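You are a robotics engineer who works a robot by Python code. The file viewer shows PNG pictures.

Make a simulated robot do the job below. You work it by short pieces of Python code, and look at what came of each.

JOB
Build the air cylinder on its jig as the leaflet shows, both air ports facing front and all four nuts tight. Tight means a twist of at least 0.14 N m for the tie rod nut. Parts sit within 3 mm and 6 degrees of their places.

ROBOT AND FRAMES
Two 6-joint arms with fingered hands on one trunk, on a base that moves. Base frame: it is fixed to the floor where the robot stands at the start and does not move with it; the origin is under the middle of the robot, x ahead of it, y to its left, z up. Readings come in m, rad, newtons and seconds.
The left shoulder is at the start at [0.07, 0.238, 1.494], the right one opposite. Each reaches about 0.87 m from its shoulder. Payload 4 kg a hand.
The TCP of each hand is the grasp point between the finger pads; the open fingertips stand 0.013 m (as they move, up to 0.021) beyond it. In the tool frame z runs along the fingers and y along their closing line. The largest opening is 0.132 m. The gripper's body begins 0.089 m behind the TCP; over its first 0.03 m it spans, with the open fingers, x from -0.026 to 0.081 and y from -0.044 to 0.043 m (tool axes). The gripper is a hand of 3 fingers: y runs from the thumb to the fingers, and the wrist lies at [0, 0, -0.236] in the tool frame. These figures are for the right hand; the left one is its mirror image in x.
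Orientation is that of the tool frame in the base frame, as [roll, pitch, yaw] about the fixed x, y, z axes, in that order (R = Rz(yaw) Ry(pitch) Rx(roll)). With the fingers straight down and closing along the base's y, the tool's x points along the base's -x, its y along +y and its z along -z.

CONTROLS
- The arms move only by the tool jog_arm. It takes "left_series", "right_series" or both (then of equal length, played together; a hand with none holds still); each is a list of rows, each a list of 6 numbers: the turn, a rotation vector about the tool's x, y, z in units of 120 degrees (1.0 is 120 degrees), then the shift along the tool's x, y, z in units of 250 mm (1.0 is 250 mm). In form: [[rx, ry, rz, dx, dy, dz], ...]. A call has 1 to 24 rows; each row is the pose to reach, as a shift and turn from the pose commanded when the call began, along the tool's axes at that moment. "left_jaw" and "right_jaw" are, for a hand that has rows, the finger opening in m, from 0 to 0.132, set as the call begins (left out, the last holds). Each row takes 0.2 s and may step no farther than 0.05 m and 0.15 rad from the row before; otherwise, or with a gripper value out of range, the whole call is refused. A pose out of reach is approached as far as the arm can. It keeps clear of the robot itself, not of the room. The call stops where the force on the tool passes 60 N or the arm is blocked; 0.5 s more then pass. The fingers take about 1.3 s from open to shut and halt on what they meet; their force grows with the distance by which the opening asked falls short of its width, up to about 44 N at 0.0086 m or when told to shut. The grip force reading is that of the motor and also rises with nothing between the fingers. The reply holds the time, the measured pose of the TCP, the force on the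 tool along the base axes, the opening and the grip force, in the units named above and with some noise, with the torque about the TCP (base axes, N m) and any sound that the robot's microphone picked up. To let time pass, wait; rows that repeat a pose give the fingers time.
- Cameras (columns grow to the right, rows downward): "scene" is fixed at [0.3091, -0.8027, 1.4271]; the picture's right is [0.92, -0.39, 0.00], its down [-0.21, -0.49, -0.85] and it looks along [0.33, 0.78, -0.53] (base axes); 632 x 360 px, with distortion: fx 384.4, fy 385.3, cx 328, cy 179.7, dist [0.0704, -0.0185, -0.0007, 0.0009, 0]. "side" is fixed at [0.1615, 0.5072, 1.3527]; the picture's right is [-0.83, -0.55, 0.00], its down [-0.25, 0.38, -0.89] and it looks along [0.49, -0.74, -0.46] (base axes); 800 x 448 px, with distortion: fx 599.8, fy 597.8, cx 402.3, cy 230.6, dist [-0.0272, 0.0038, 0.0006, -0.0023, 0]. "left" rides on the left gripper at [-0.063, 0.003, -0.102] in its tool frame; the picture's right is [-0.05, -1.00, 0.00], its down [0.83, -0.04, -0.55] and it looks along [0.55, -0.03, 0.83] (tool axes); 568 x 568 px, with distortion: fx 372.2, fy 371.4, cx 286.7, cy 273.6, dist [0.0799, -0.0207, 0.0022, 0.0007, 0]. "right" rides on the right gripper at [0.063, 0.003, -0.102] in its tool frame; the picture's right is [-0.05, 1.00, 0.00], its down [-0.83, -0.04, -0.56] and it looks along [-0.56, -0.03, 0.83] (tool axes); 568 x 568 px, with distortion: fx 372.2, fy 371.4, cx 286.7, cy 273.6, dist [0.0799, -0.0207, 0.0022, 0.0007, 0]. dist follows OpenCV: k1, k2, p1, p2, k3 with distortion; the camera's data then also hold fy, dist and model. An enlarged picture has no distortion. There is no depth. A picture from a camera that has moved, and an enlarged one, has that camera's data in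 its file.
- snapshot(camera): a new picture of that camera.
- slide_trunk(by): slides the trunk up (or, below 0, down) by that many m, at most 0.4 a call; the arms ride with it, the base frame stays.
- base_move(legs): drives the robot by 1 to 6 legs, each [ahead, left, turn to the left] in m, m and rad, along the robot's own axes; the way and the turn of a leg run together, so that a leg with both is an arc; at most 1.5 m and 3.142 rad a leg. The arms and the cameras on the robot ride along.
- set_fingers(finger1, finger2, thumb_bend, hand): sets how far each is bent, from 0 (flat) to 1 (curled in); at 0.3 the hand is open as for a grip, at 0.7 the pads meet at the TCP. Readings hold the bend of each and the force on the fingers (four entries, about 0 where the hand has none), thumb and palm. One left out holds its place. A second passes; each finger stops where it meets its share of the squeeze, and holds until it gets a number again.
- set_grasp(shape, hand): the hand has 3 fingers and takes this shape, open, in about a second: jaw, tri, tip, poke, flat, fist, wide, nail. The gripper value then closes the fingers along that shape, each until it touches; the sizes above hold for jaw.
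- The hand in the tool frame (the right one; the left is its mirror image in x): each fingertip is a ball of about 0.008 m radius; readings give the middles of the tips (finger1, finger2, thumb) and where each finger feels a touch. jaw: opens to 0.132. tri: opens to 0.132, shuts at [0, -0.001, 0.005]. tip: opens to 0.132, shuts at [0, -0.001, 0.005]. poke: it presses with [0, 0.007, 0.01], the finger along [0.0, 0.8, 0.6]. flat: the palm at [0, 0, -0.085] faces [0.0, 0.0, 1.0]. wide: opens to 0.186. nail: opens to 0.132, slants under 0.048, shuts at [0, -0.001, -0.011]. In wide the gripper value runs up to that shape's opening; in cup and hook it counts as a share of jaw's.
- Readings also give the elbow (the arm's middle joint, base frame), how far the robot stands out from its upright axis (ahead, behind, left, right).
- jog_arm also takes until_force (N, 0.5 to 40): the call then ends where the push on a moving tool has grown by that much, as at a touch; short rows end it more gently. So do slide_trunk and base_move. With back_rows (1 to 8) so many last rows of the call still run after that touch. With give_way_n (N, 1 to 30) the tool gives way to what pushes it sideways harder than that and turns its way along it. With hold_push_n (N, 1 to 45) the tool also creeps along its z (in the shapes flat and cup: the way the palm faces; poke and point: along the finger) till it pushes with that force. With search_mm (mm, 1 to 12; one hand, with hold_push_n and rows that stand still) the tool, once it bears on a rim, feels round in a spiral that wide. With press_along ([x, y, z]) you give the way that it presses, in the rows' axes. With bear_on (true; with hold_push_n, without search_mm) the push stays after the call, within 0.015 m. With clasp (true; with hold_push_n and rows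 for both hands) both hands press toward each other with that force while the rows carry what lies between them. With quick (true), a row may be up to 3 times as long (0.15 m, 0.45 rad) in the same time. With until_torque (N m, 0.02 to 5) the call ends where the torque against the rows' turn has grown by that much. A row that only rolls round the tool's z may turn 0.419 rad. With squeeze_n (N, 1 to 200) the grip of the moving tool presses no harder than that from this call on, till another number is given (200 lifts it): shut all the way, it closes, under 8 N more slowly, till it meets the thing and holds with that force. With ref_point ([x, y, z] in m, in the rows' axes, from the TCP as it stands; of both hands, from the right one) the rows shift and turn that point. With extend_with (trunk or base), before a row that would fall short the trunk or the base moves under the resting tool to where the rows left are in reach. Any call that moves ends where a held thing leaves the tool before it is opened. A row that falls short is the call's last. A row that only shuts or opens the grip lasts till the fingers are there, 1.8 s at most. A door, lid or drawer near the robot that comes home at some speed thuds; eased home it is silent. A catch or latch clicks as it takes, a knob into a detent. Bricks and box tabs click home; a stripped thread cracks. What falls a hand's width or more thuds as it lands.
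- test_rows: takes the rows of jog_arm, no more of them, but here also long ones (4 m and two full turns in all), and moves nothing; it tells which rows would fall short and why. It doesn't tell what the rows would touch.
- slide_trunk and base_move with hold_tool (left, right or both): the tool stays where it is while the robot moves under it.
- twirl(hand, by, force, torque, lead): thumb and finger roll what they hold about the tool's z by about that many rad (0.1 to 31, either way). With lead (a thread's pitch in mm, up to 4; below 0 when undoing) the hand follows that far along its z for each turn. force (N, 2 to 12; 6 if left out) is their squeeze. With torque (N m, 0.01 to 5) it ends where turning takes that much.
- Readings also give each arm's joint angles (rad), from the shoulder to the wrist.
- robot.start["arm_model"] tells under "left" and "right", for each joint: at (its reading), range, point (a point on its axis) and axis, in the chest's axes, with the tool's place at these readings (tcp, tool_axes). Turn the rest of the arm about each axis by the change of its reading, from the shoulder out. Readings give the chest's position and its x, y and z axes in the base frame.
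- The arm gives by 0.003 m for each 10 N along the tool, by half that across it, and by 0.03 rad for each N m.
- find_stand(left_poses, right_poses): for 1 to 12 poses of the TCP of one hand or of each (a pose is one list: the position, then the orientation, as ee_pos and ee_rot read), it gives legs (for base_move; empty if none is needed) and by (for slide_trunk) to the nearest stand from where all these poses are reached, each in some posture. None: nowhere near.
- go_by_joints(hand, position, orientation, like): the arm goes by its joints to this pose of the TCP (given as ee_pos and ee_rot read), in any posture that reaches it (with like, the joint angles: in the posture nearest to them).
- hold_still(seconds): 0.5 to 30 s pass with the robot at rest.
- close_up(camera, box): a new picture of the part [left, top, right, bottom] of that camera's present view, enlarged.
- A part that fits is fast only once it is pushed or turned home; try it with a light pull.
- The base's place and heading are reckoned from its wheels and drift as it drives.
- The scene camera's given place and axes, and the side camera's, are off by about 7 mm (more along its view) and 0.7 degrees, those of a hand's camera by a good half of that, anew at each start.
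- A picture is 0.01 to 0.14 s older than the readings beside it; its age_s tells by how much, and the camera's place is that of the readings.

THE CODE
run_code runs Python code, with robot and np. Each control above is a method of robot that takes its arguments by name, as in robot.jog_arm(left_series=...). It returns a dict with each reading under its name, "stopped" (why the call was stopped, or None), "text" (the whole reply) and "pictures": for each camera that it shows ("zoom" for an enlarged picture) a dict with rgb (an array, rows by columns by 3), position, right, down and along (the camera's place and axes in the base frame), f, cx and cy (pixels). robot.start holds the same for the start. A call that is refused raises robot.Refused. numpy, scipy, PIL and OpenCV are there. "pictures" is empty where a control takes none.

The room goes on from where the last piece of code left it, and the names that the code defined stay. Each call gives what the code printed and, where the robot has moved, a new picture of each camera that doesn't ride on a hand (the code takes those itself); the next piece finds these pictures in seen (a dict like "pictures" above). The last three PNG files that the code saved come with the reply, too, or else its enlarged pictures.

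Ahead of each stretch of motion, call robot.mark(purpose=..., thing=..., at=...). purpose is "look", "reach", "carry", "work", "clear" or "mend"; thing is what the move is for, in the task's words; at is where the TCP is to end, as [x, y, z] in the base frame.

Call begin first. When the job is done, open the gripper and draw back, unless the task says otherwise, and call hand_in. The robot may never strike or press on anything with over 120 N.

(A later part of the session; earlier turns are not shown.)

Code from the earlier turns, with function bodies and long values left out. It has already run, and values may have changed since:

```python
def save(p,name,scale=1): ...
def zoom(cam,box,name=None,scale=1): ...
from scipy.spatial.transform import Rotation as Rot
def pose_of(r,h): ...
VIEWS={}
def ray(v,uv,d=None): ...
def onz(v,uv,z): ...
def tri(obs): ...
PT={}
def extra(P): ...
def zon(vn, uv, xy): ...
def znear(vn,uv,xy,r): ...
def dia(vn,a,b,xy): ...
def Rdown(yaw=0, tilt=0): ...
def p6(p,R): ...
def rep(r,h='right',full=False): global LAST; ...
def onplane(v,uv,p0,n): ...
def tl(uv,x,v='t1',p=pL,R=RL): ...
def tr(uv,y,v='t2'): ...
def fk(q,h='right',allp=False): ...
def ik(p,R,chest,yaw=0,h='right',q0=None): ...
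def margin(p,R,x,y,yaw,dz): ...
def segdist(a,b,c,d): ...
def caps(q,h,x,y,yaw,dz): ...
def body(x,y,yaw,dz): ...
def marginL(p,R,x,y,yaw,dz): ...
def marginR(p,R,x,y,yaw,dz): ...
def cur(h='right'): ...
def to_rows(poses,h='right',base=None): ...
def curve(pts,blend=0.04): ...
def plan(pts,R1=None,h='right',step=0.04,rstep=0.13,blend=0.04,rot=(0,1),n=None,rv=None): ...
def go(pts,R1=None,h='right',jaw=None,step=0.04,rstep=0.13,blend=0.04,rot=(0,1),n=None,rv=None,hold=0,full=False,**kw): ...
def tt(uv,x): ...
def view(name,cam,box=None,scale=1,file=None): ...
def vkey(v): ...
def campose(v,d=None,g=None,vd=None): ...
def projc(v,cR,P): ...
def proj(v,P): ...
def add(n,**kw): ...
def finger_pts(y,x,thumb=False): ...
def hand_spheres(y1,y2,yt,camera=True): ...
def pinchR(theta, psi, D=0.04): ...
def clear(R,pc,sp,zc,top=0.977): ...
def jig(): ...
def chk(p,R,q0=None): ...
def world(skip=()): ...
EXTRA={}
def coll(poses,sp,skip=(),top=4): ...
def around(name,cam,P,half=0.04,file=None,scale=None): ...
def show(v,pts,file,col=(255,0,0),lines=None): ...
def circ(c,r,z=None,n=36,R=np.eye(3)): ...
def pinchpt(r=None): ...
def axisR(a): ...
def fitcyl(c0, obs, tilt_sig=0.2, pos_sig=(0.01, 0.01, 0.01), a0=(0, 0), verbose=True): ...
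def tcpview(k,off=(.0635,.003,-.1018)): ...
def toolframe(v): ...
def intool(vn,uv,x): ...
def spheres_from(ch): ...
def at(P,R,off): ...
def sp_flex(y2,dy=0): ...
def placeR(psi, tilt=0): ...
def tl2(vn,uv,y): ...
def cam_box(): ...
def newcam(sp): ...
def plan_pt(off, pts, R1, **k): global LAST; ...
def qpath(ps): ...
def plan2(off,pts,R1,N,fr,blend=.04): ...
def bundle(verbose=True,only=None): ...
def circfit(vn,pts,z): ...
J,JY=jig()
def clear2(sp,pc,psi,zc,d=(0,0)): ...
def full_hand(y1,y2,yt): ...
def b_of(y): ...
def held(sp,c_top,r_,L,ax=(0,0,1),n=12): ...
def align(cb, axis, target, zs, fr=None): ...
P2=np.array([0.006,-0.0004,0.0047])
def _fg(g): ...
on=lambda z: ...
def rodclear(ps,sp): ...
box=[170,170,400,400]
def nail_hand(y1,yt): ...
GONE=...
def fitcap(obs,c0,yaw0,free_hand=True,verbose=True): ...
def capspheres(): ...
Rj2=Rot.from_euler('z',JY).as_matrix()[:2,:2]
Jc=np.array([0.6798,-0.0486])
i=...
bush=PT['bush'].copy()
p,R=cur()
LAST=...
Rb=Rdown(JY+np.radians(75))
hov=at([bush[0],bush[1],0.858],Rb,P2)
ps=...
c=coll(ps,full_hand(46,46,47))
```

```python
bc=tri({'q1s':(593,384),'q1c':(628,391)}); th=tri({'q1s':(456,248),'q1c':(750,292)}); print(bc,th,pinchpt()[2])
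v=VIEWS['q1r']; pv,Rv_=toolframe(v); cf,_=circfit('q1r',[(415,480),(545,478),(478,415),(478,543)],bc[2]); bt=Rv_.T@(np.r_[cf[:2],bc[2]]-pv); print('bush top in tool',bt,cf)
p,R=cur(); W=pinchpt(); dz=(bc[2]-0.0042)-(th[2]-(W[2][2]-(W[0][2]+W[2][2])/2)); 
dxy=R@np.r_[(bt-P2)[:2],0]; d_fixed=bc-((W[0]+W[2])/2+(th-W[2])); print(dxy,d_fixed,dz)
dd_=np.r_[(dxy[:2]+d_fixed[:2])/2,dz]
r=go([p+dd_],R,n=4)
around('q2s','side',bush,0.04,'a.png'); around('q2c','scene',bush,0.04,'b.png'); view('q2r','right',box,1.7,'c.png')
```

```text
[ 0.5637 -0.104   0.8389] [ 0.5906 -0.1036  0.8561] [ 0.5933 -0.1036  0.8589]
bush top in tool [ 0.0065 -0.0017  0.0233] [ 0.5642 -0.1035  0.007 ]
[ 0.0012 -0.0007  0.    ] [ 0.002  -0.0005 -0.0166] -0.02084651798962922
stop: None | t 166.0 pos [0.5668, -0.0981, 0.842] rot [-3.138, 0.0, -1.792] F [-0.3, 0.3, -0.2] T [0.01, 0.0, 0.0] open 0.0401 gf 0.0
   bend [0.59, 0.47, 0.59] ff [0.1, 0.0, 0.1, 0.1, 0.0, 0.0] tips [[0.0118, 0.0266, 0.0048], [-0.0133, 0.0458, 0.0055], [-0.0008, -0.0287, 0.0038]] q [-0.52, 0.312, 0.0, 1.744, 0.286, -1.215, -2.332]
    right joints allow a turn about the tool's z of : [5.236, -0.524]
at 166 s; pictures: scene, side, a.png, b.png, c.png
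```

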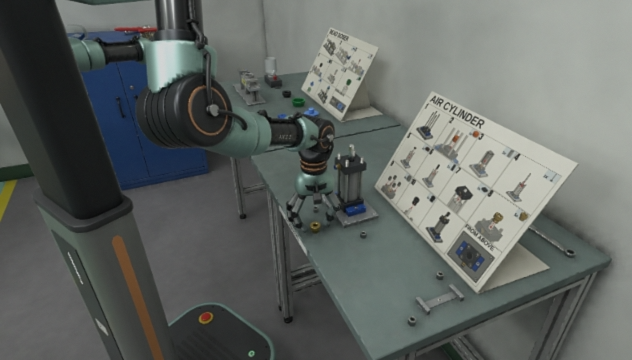

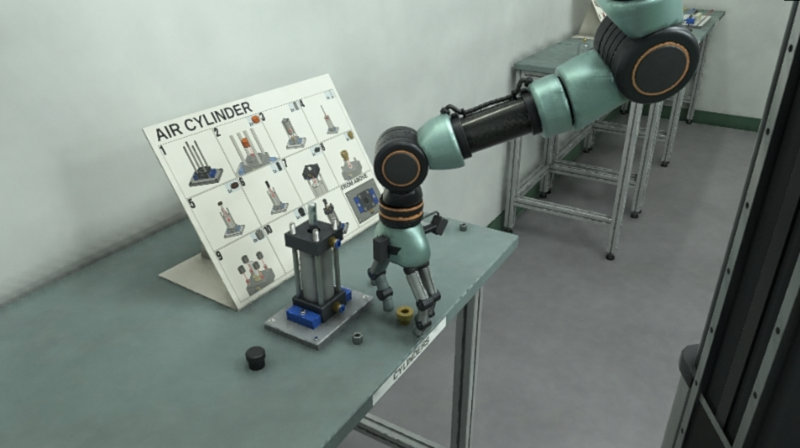

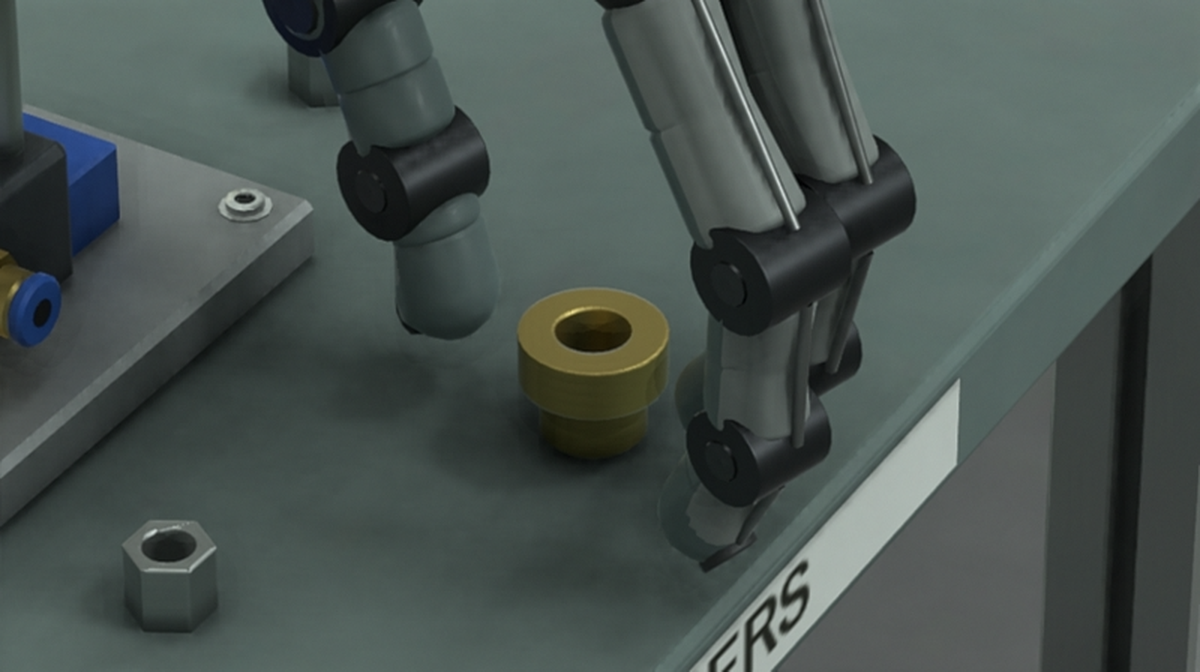

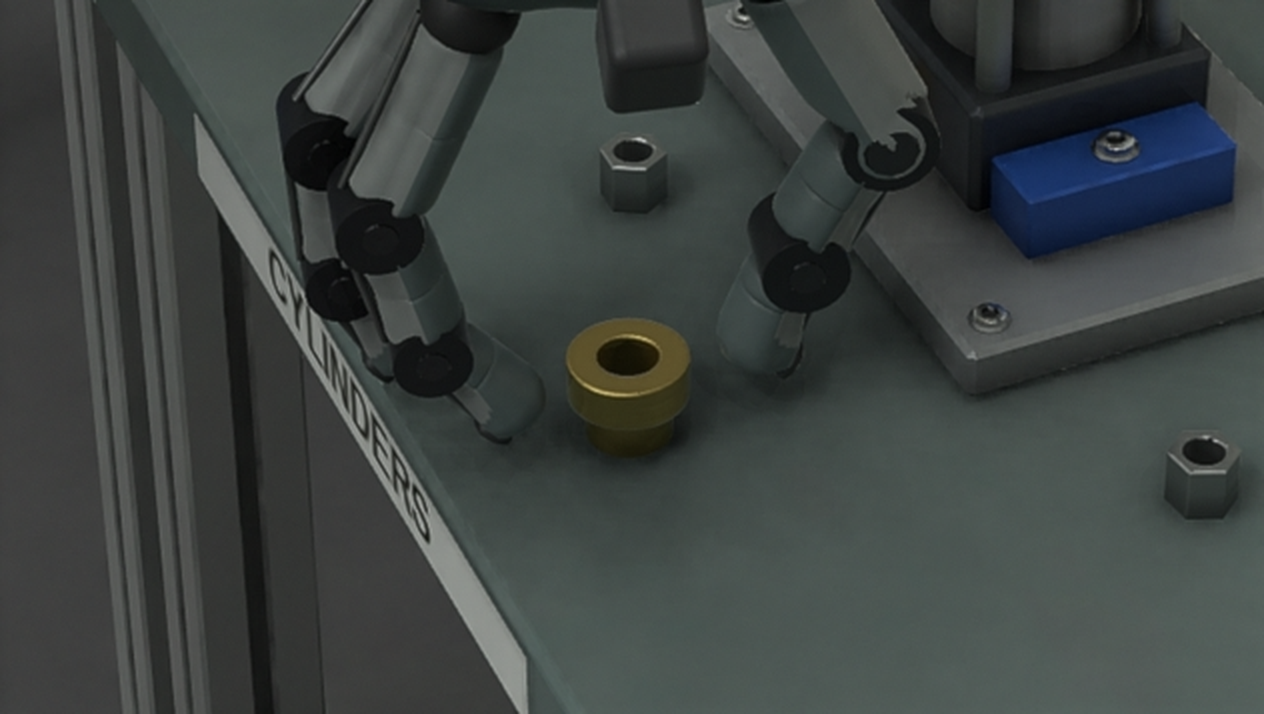

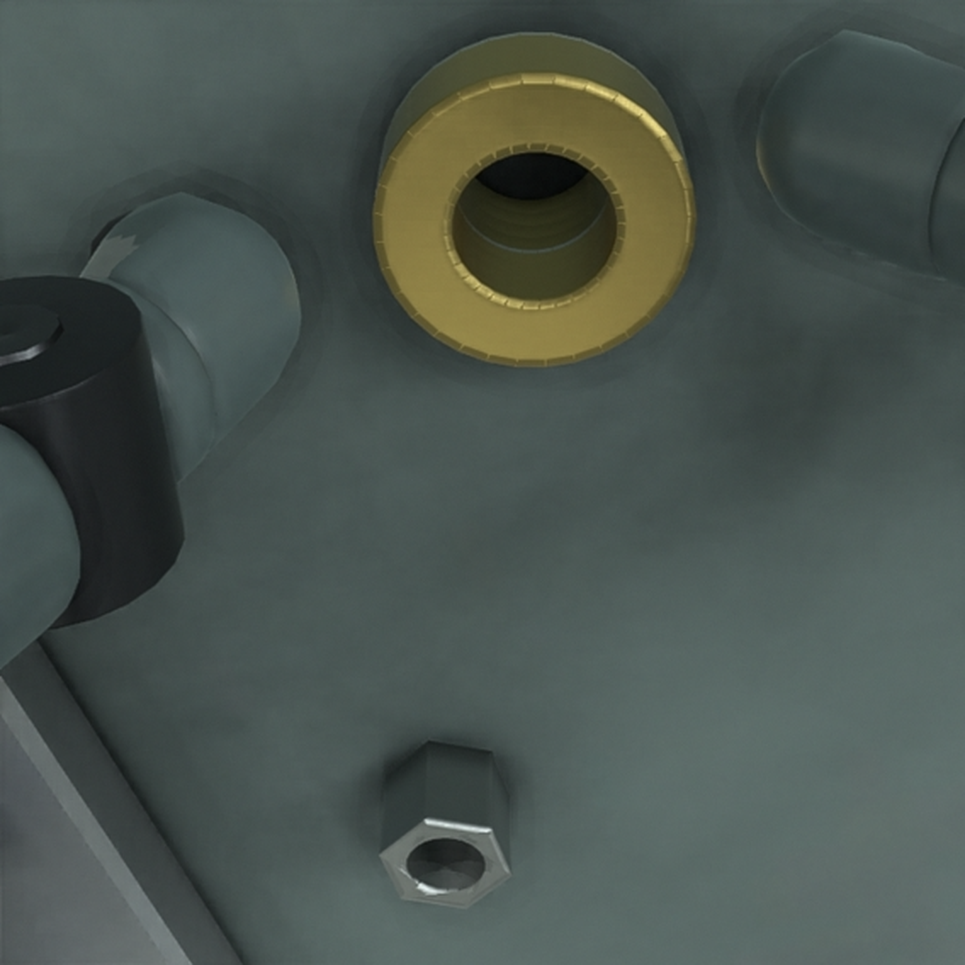

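```python
th=tri({'q2s':(447,290),'q2c':(757,334)}); W=pinchpt(); print(th,W[2], 'mid',(W[0]+W[2])/2+(th-W[2])-bc)
v=VIEWS['q2r']; pv,Rv_=toolframe(v); cf,_=circfit('q2r',[(445,228),(626,225),(534,144),(534,309)],bc[2]); bt=Rv_.T@(np.r_[cf[:2],bc[2]]-pv); print('bush top in tool',bt,cf)
if abs(bt[0]-0.006)<0.0015:
    r=rep(robot.set_fingers(finger1=b_of(12),thumb_bend=b_of(17.3),hand='right'))
    around('q3s','side',bush,0.04,'a.png'); around('q3c','scene',bush,0.04,'b.png'); view('q3r','right',[170,130,400,360],1.7,'c.png')
```

```text
[ 0.5924 -0.1037  0.836 ] [ 0.595  -0.1036  0.8383] mid [ 0.0003  0.0002 -0.0035]
bush top in tool [ 0.0076 -0.0001  0.0022] [ 0.5651 -0.1062  0.007 ]
at 166 s; pictures: none, as the robot has not moved
```

```python
r=rep(robot.set_fingers(finger1=b_of(12),thumb_bend=b_of(17.3),hand='right'))
around('q3s','side',bush,0.04,'a.png'); around('q3c','scene',bush,0.04,'b.png'); view('q3r','right',[170,110,400,340],1.7,'c.png')
```

```text
stop: None | t 167.3 pos [0.5666, -0.0981, 0.8421] rot [-3.138, 0.0, -1.792] F [0.2, 0.5, -0.3] T [-0.03, -0.02, -0.03] open 0.0228 gf 3.6
   bend [0.65, 0.47, 0.63] ff [3.4, 0.0, 0.1, 0.1, 3.3, 0.0] tips [[0.0116, 0.0156, 0.0057], [-0.0133, 0.0458, 0.0055], [0.0006, -0.0207, 0.0038]] q [-0.52, 0.312, 0.0, 1.744, 0.286, -1.215, -2.33]
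    left_mean force : [0.01, 0.11, 0.22]
    right_mean force : [0.12, -0.06, 0.24]
    right_touch : [[0.0088, 0.0095, 0.0056], None, [0.0023, -0.013, 0.0045]]
at 167 s; pictures: scene, side, a.png, b.png, c.png
```

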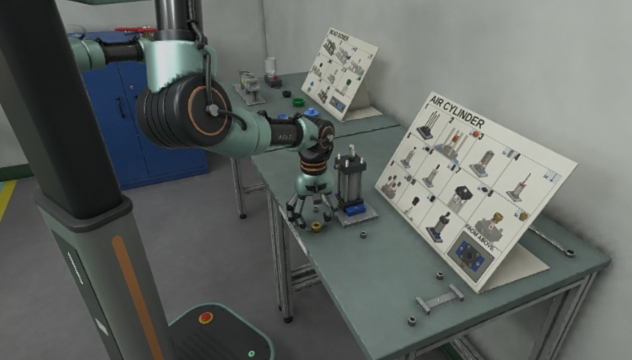

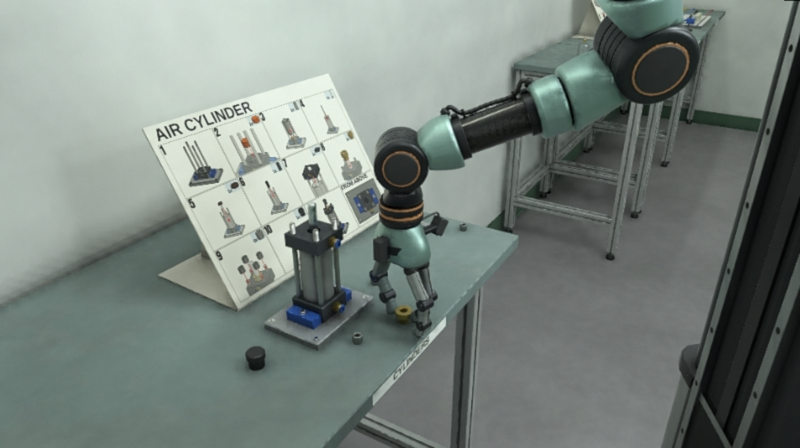

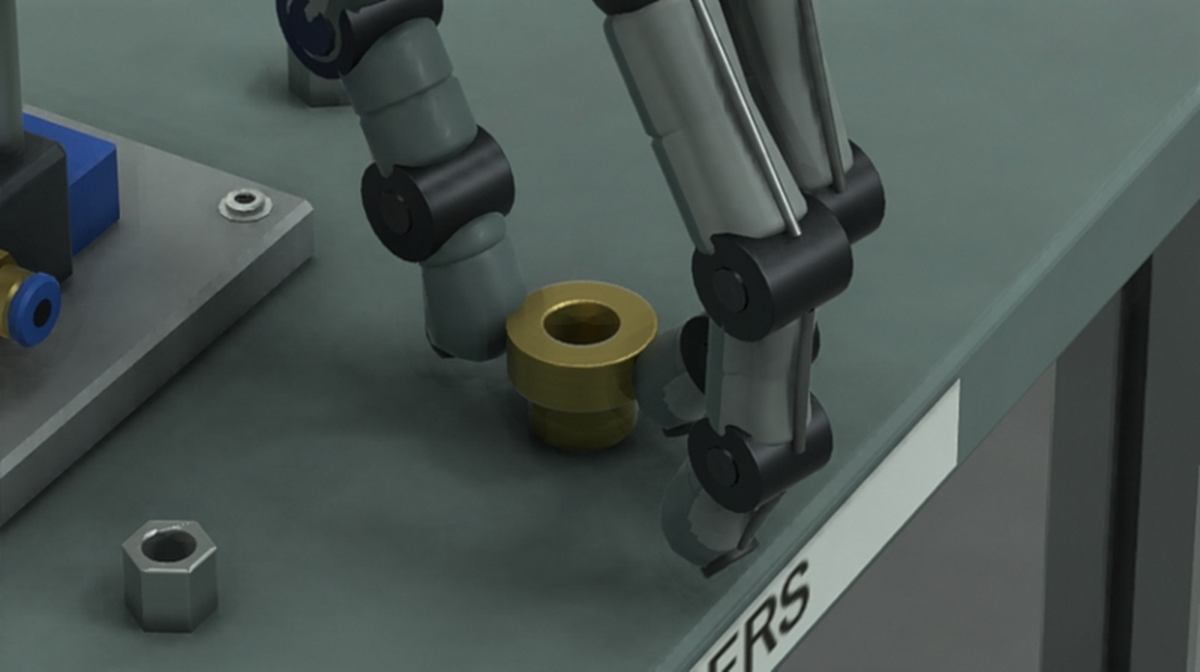

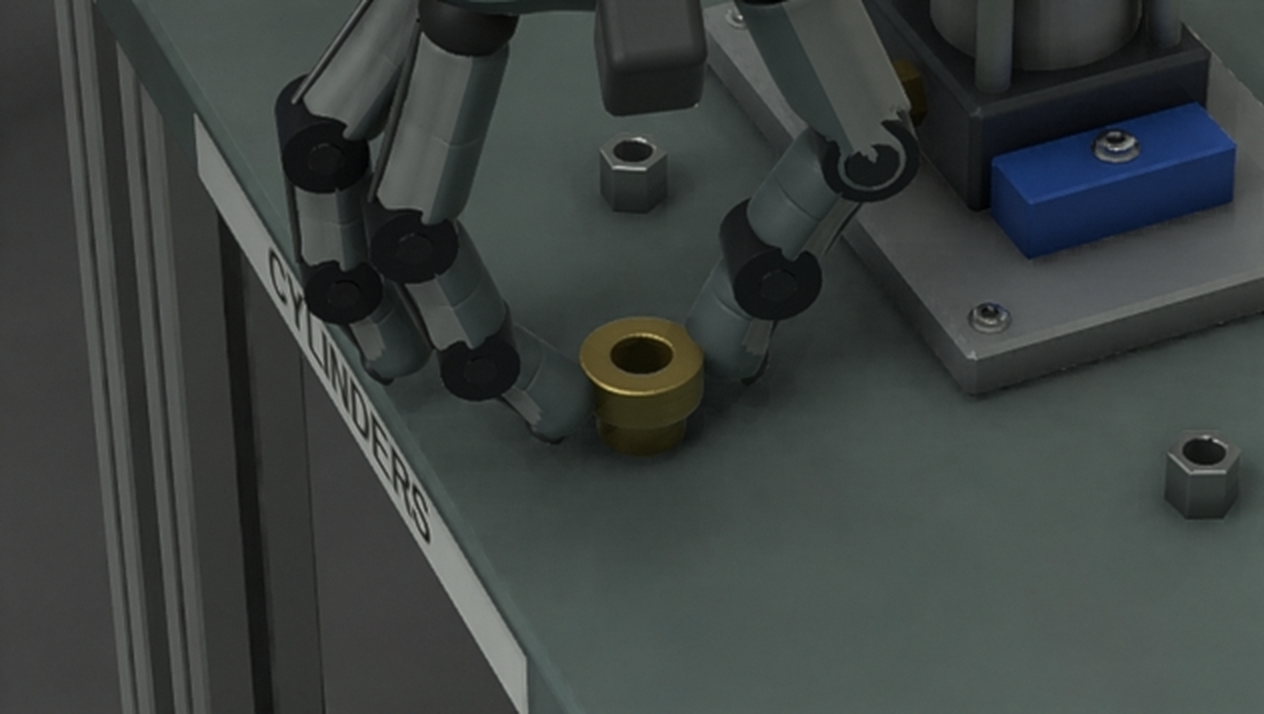

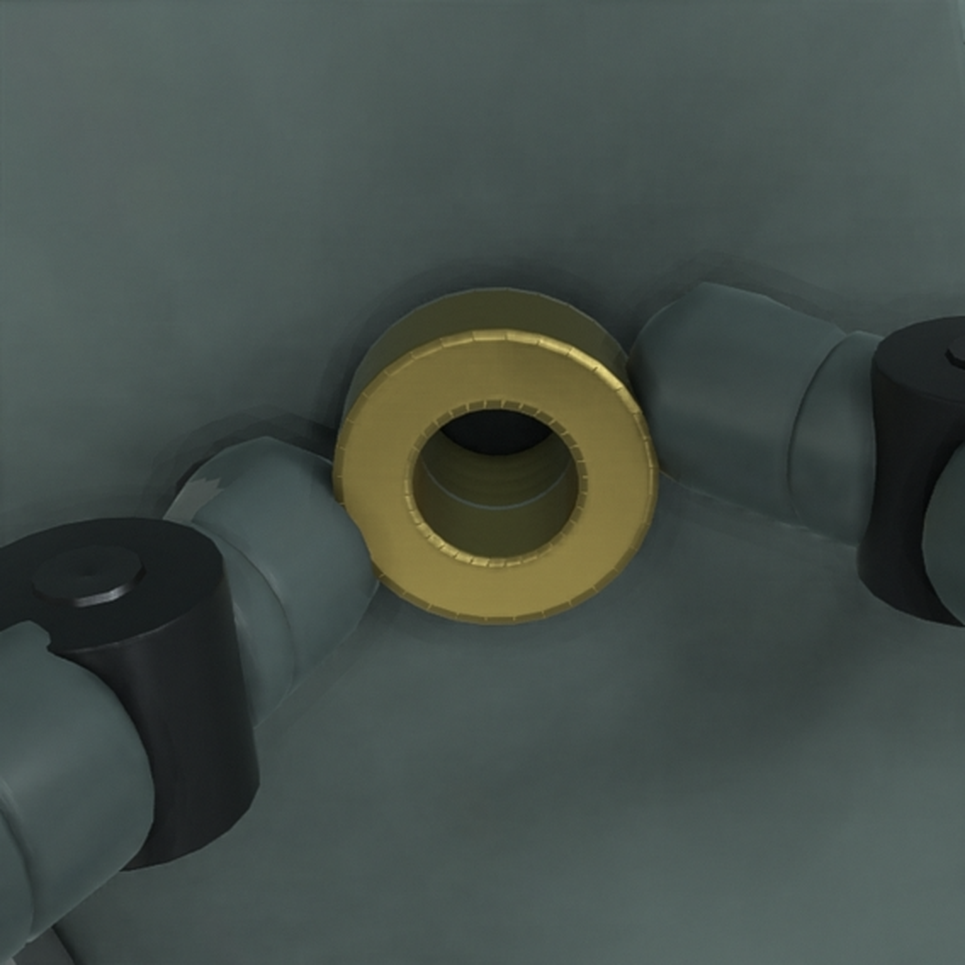

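```python
GONE|={'bush'}
robot.mark(purpose='carry',thing='brass bush',at=[float(a) for a in at([*Jc,0.976],Rb,P2)])
p,R=cur(); r=go([p+[0.002,0,0.012]],R,n=2,hold=1)
bb=[170,110,400,340]; view('q4r','right',bb,1.7,'a.png')
r=rep(robot.hold_still(seconds=0.8)); view('q5r','right',bb,1.7,'b.png'); around('q5c','scene',bush,0.04,'c.png')
```

```text
stop: None | t 168.3 pos [0.5692, -0.099, 0.8549] rot [-3.138, 0.0, -1.792] F [0.6, 1.0, -0.7] T [0.0, -0.02, 0.01] open 0.0224 gf 4.6
   bend [0.64, 0.47, 0.64] ff [4.7, 0.0, 0.0, 0.0, 4.7, 0.0] tips [[0.0123, 0.0181, 0.0072], [-0.0133, 0.0458, 0.0055], [-0.0003, -0.0179, 0.0039]] q [-0.531, 0.337, 0.0, 1.789, 0.304, -1.244, -2.311]
    right_touch : [[0.0099, 0.0119, 0.0051], None, [0.0019, -0.0113, 0.0035]]
    right joints allow a turn about the tool's z of : [5.236, -0.698]
stop: None | t 169.1 pos [0.5694, -0.0988, 0.8549] rot [-3.138, 0.0, -1.792] F [0.8, -0.7, -0.3] T [-0.06, -0.02, -0.01] open 0.0224 gf 4.7
   bend [0.64, 0.47, 0.64] ff [4.7, 0.0, 0.0, 0.0, 4.7, 0.1] tips [[0.0123, 0.0181, 0.0072], [-0.0133, 0.0458, 0.0055], [-0.0003, -0.0179, 0.0039]] q [-0.531, 0.337, 0.0, 1.789, 0.304, -1.244, -2.311]
    left_mean force : [0.31, 0.09, 0.06]
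    right_mean force : [-0.14, 0.0, -0.38]
    right_touch : [[0.0099, 0.012, 0.0056], None, [0.0021, -0.0111, 0.0036]]
at 169 s; pictures: scene, side, a.png, b.png, c.png
```

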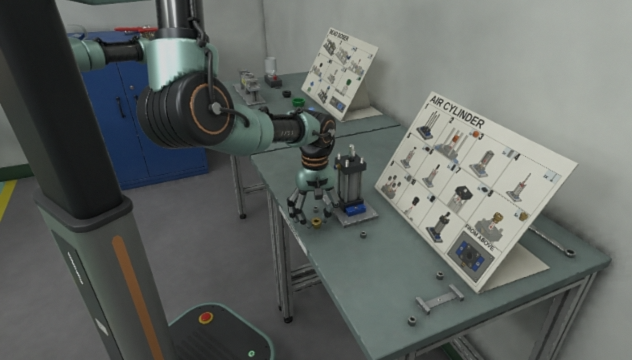

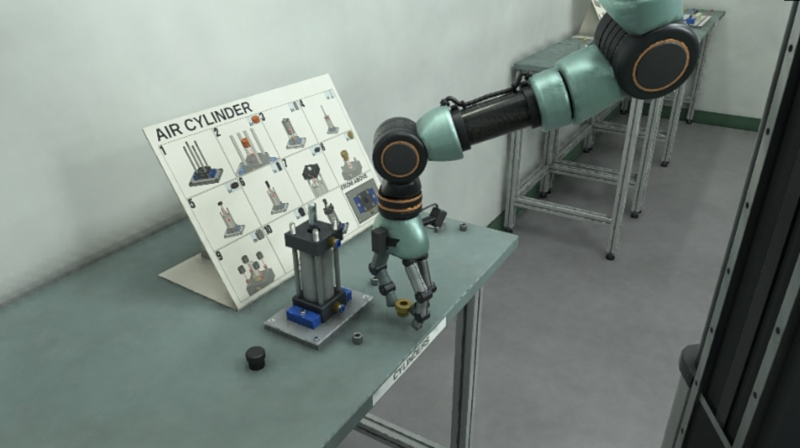

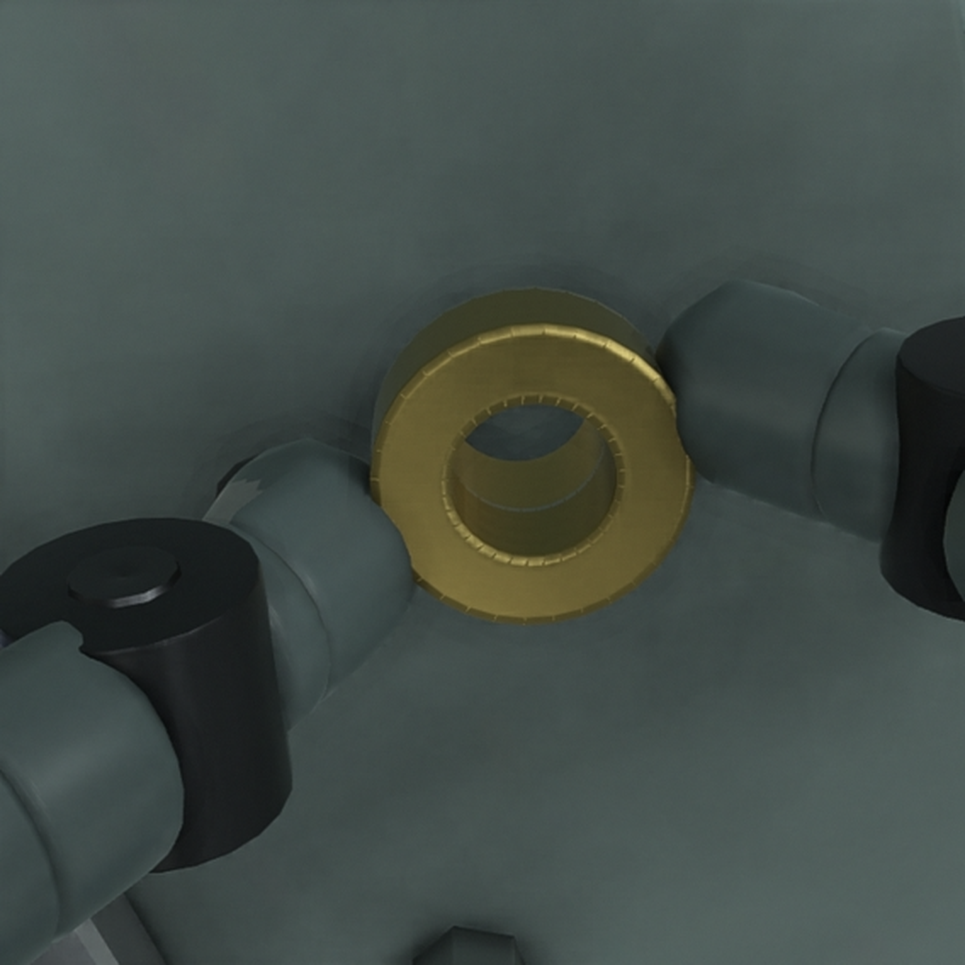

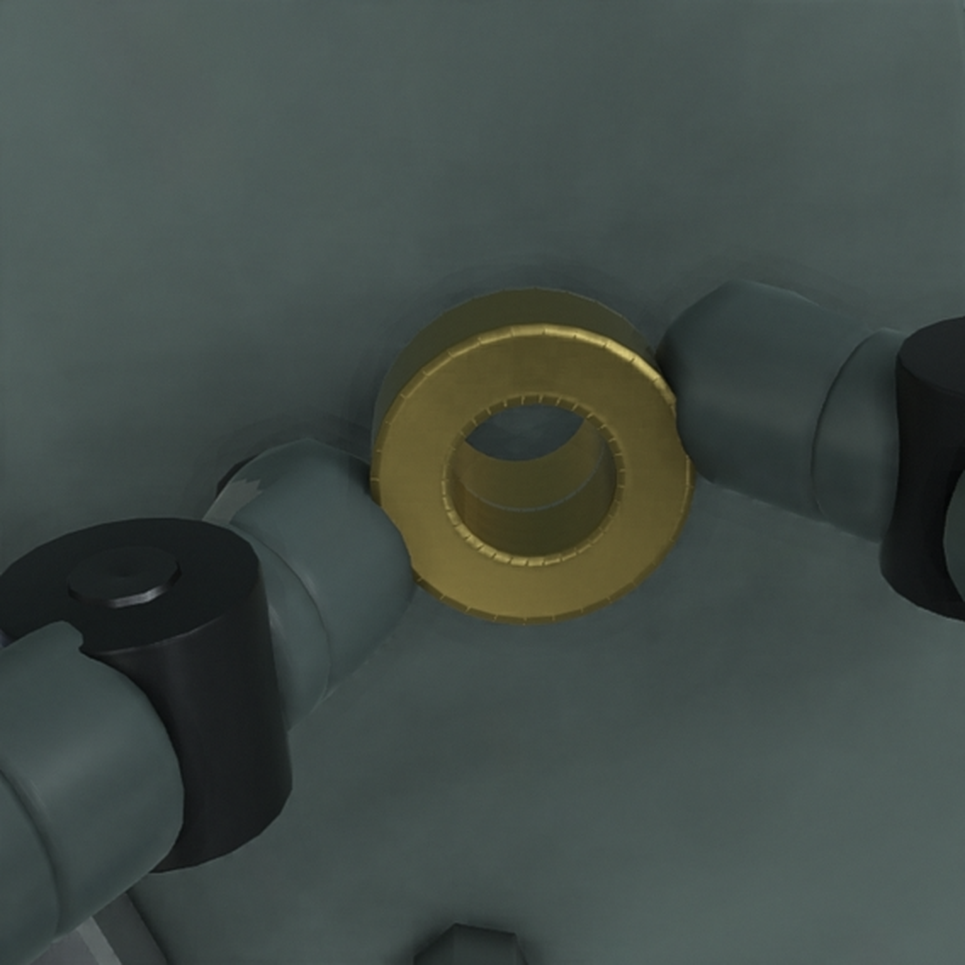

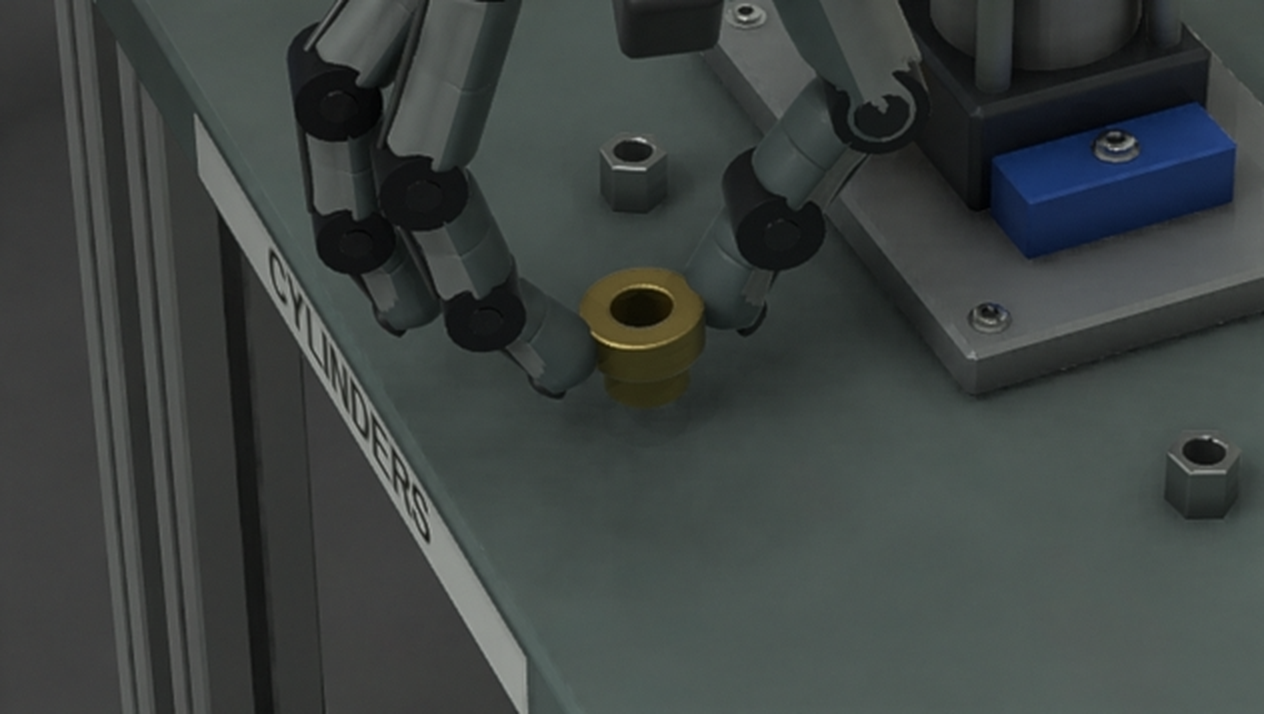

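```python
sp=held(full_hand(18,46,18),[0.007,0,0.001],0.0125,0.02)
p,R=cur(); end=at([*Jc,1.031],Rb,np.array([0.007,0,0.005]))
ps=plan([[0.578,-0.09,0.95],[0.61,-0.068,1.03],[0.66,-0.048,1.046],end],Rb,step=0.03,blend=0.03)
qpath(ps); c=coll(ps,sp); print(len(ps)); t_=robot.test_rows(right_series=to_rows(ps))['text']; print(t_)
assert c>5 and t_.startswith('every')
r=rep(robot.jog_arm(right_series=to_rows(ps)))
P=np.array([0.68,-0.049,1.01])
around('r1s','side',P,0.04,'a.png'); around('r1c','scene',P,0.04,'b.png'); view('r1r','right',bb,1.7,'c.png')
```

```text
q min [-0.57  0.35  0.    1.83  0.31 -1.83 -2.3   0.  ] max [-0.16  0.63  0.    2.23  0.59 -1.28 -2.01  0.  ] max step [0.1  0.06 0.   0.09 0.05 0.07 0.06 0.  ]
clearance [('prodJ', (9.8, 'held', 10)), ('capJ', (28.0, 'th', 3)), ('tr_mm', (30.2, 'th', 4)), ('port', (30.3, 'palm', 1))]
11
every row is in reach
right fingertips at the last pose, as now bent (base frame): [[0.661, -0.05, 1.027], [0.64, -0.02, 1.029], [0.699, -0.046, 1.03]]
stop: None | t 171.7 pos [0.6818, -0.0435, 1.0336] rot [-3.139, 0.0, -1.792] F [-0.6, -0.1, 0.0] T [0.02, 0.03, 0.0] open 0.0223 gf 4.6
   bend [0.64, 0.47, 0.64] ff [4.5, 0.1, 0.1, 0.0, 4.6, 0.0] tips [[0.0123, 0.0181, 0.0072], [-0.0133, 0.0458, 0.0055], [-0.0001, -0.0171, 0.004]] q [-0.176, 0.536, 0.0, 2.063, 0.543, -1.817, -2.138]
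    right_touch : [[0.01, 0.0125, 0.007], None, [0.0026, -0.0111, 0.0038]]
    right joints allow a turn about the tool's z of : [5.061, -0.873]
at 172 s; pictures: scene, side, a.png, b.png, c.png
```

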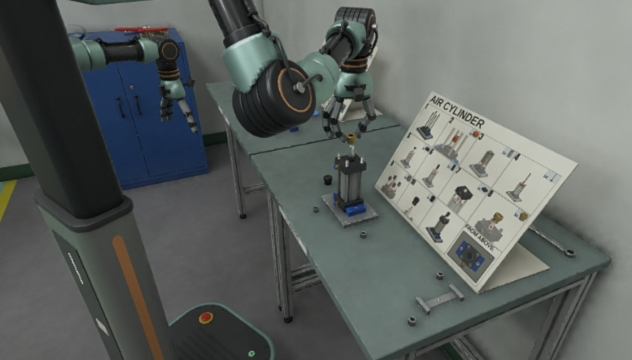

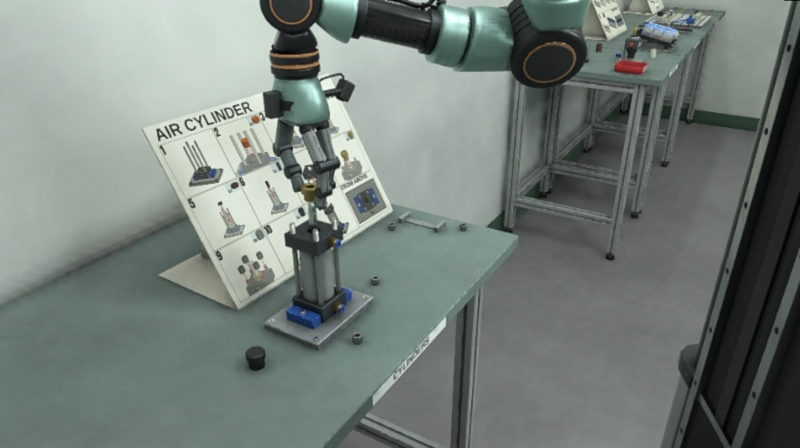

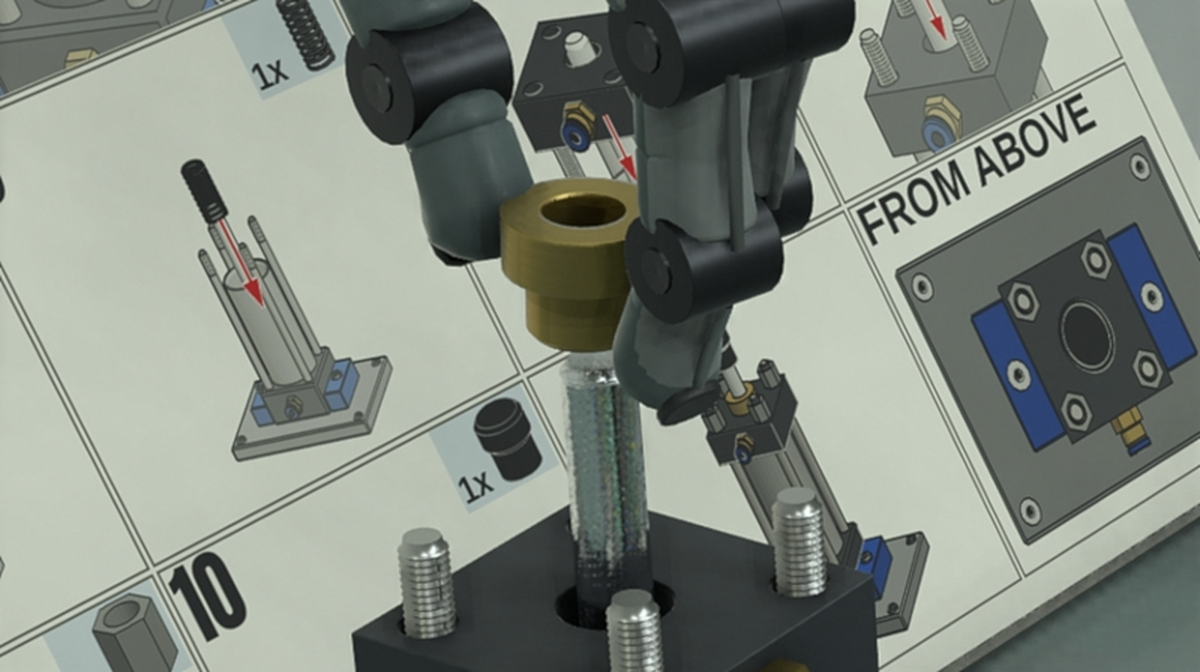

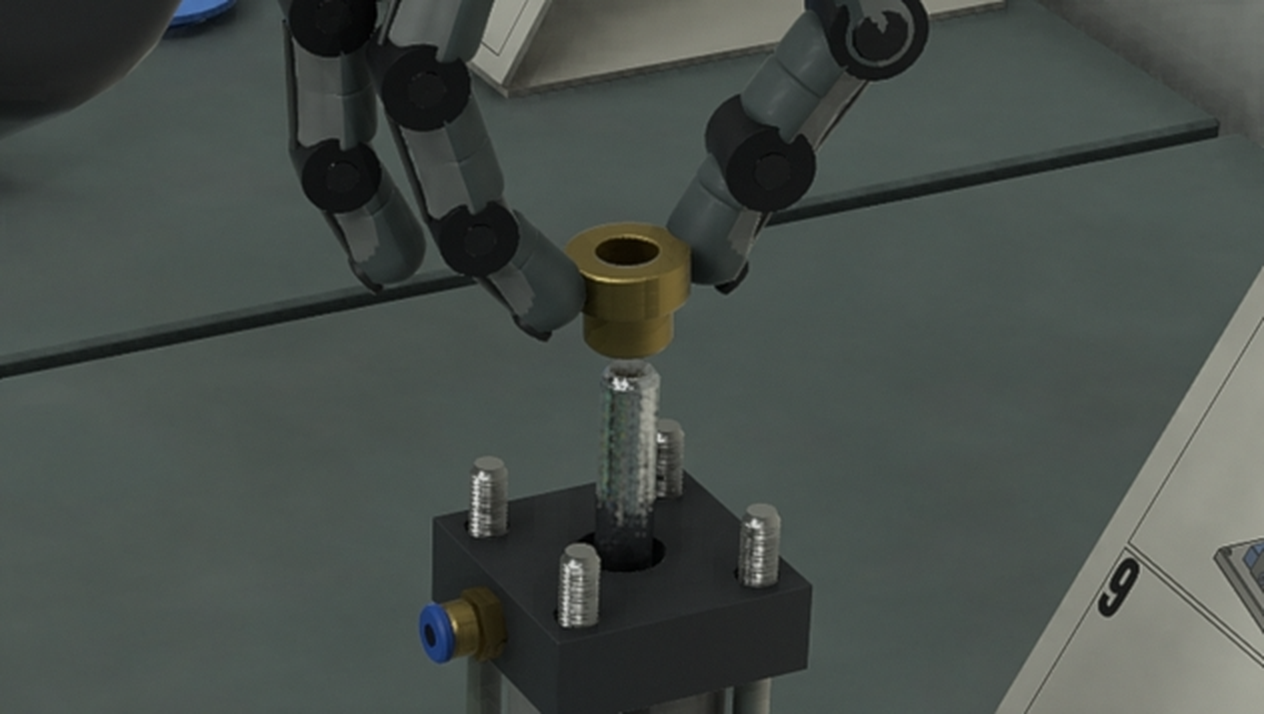

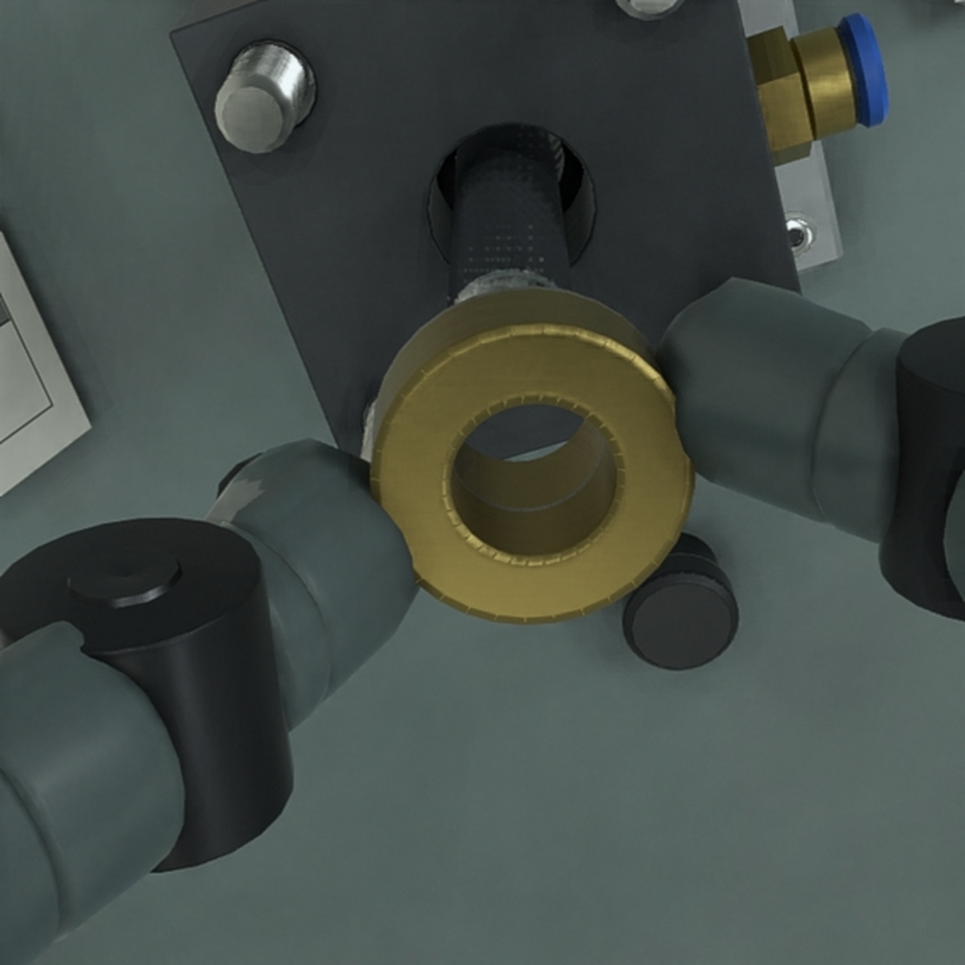

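```python
def bushfit(s,c,c0):
    return fitcyl(c0,[(s[0],('c',0,0.0066),s[1]),(s[0],('s',0.0125),s[2]),(s[0],('s',0.0089),s[3]),(s[0],('c',-0.02,0.008),s[4]),(s[0],('c',0,0.0123),s[5]),
      (c[0],('c',0,0.0066),c[1]),(c[0],('s',0.0125),c[2]),(c[0],('s',0.0089),c[3]),(c[0],('c',-0.02,0.008),c[4]),(c[0],('c',0,0.0123),c[5])],tilt_sig=.1)
cb1,Rb1=bushfit(('r1s',[(541,211),(626,208),(583,193),(583,227)],[(500,225),(502,255)],[(526,300),(527,322)],[(585,352)],[(585,178)]),
 ('r1c',[(595,251),(659,250),(627,236),(627,265)],[(690,262),(690,288)],[(584,325),(673,325)],[(629,358)],[(628,223),(628,281)]),[0.68,-0.049,1.033])
crod,Rrod=fitcyl([0.68,-0.049,1.0055],[('r1s',('s',.0059),[(561,390),(571,520),(648,500)]),('r1c',('s',.0059),[(601,400),(659,400),(596,520),(655,520)])],tilt_sig=0.003,pos_sig=(.01,.01,.0002))
print('bottom',cb1-0.02*Rb1[:,2],'rod',crod)
```

```text
centre [ 0.6792 -0.0473  1.0315] axis [-0.058  -0.0121  0.9982] sd mm [0.0929 0.0954 0.08  ] sd rad [0.0077 0.0085]
    r1s ('c', 0, 0.0066) [ 0.29  0.15  0.41 -0.08]
    r1s ('s', 0.0125) [-0.09 -0.25]
    r1s ('s', 0.0089) [-0.04 -0.1 ]
    r1s ('c', -0.02, 0.008) [-0.2]
    r1s ('c', 0, 0.0123) [0.46]
    r1c ('c', 0, 0.0066) [ 0.3   0.13 -0.17  0.49]
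    r1c ('s', 0.0125) [0.05 0.01]
    r1c ('s', 0.0089) [-0.17  0.16]
    r1c ('c', -0.02, 0.008) [0.46]
    r1c ('c', 0, 0.0123) [-0.16 -0.01]
centre [ 0.6803 -0.0491  1.0055] axis [-0.  0.  1.] sd mm [0.0887 0.1218 0.2   ] sd rad [0.0029 0.0027]
    r1s ('s', 0.0059) [0.02 0.13 0.15]
    r1c ('s', 0.0059) [-0.06 -0.06  0.13  0.14]
bottom [ 0.6803 -0.0471  1.0116] rod [ 0.6803 -0.0491  1.0055]
at 172 s; pictures: none, as the robot has not moved
```

```python
ps,off=align(cb1-0.02*Rb1[:,2],Rb1[:,2],crod,[1.0105,1.0085,1.006,1.003,0.999,0.994,0.989,0.984,0.979,0.974,0.969,0.966,0.963,0.960])
for i in range(5,len(ps)): ps[i]=(ps[i][0]+np.r_[(Jc-crod[:2])*min(1,(i-4)/5),0],ps[i][1])
coll(ps,full_hand(18,46,17.5))
r=rep(robot.jog_arm(right_series=to_rows(ps),until_force=2))
P=np.array([0.68,-0.049,0.98])
around('r2s','side',P,0.04,'a.png'); around('r2c','scene',P,0.04,'b.png'); view('r2r','right',bb,1.7,'c.png')
```

```text
clearance [('prodJ', (3.8, 'f1', 6)), ('capJ', (4.9, 'th', 13)), ('tr_mm', (5.4, 'f1', 13)), ('tr_pm', (6.8, 'th', 13))]
stop: None | t 174.8 pos [0.6825, -0.0425, 0.982] rot [3.089, -0.021, -1.792] F [0.4, 0.1, 0.2] T [-0.01, -0.03, -0.02] open 0.0223 gf 4.3
   bend [0.64, 0.47, 0.64] ff [4.6, 0.0, 0.0, 0.0, 4.6, 0.0] tips [[0.0123, 0.0181, 0.0072], [-0.0133, 0.0458, 0.0055], [-0.0001, -0.0171, 0.004]] q [-0.155, 0.447, 0.0, 1.89, 0.473, -1.752, -2.246]
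    right_touch : [[0.0096, 0.0125, 0.0063], None, [0.002, -0.0111, 0.0036]]
    right joints allow a turn about the tool's z of : [5.236, -0.698]
at 175 s; pictures: scene, side, a.png, b.png, c.png
```

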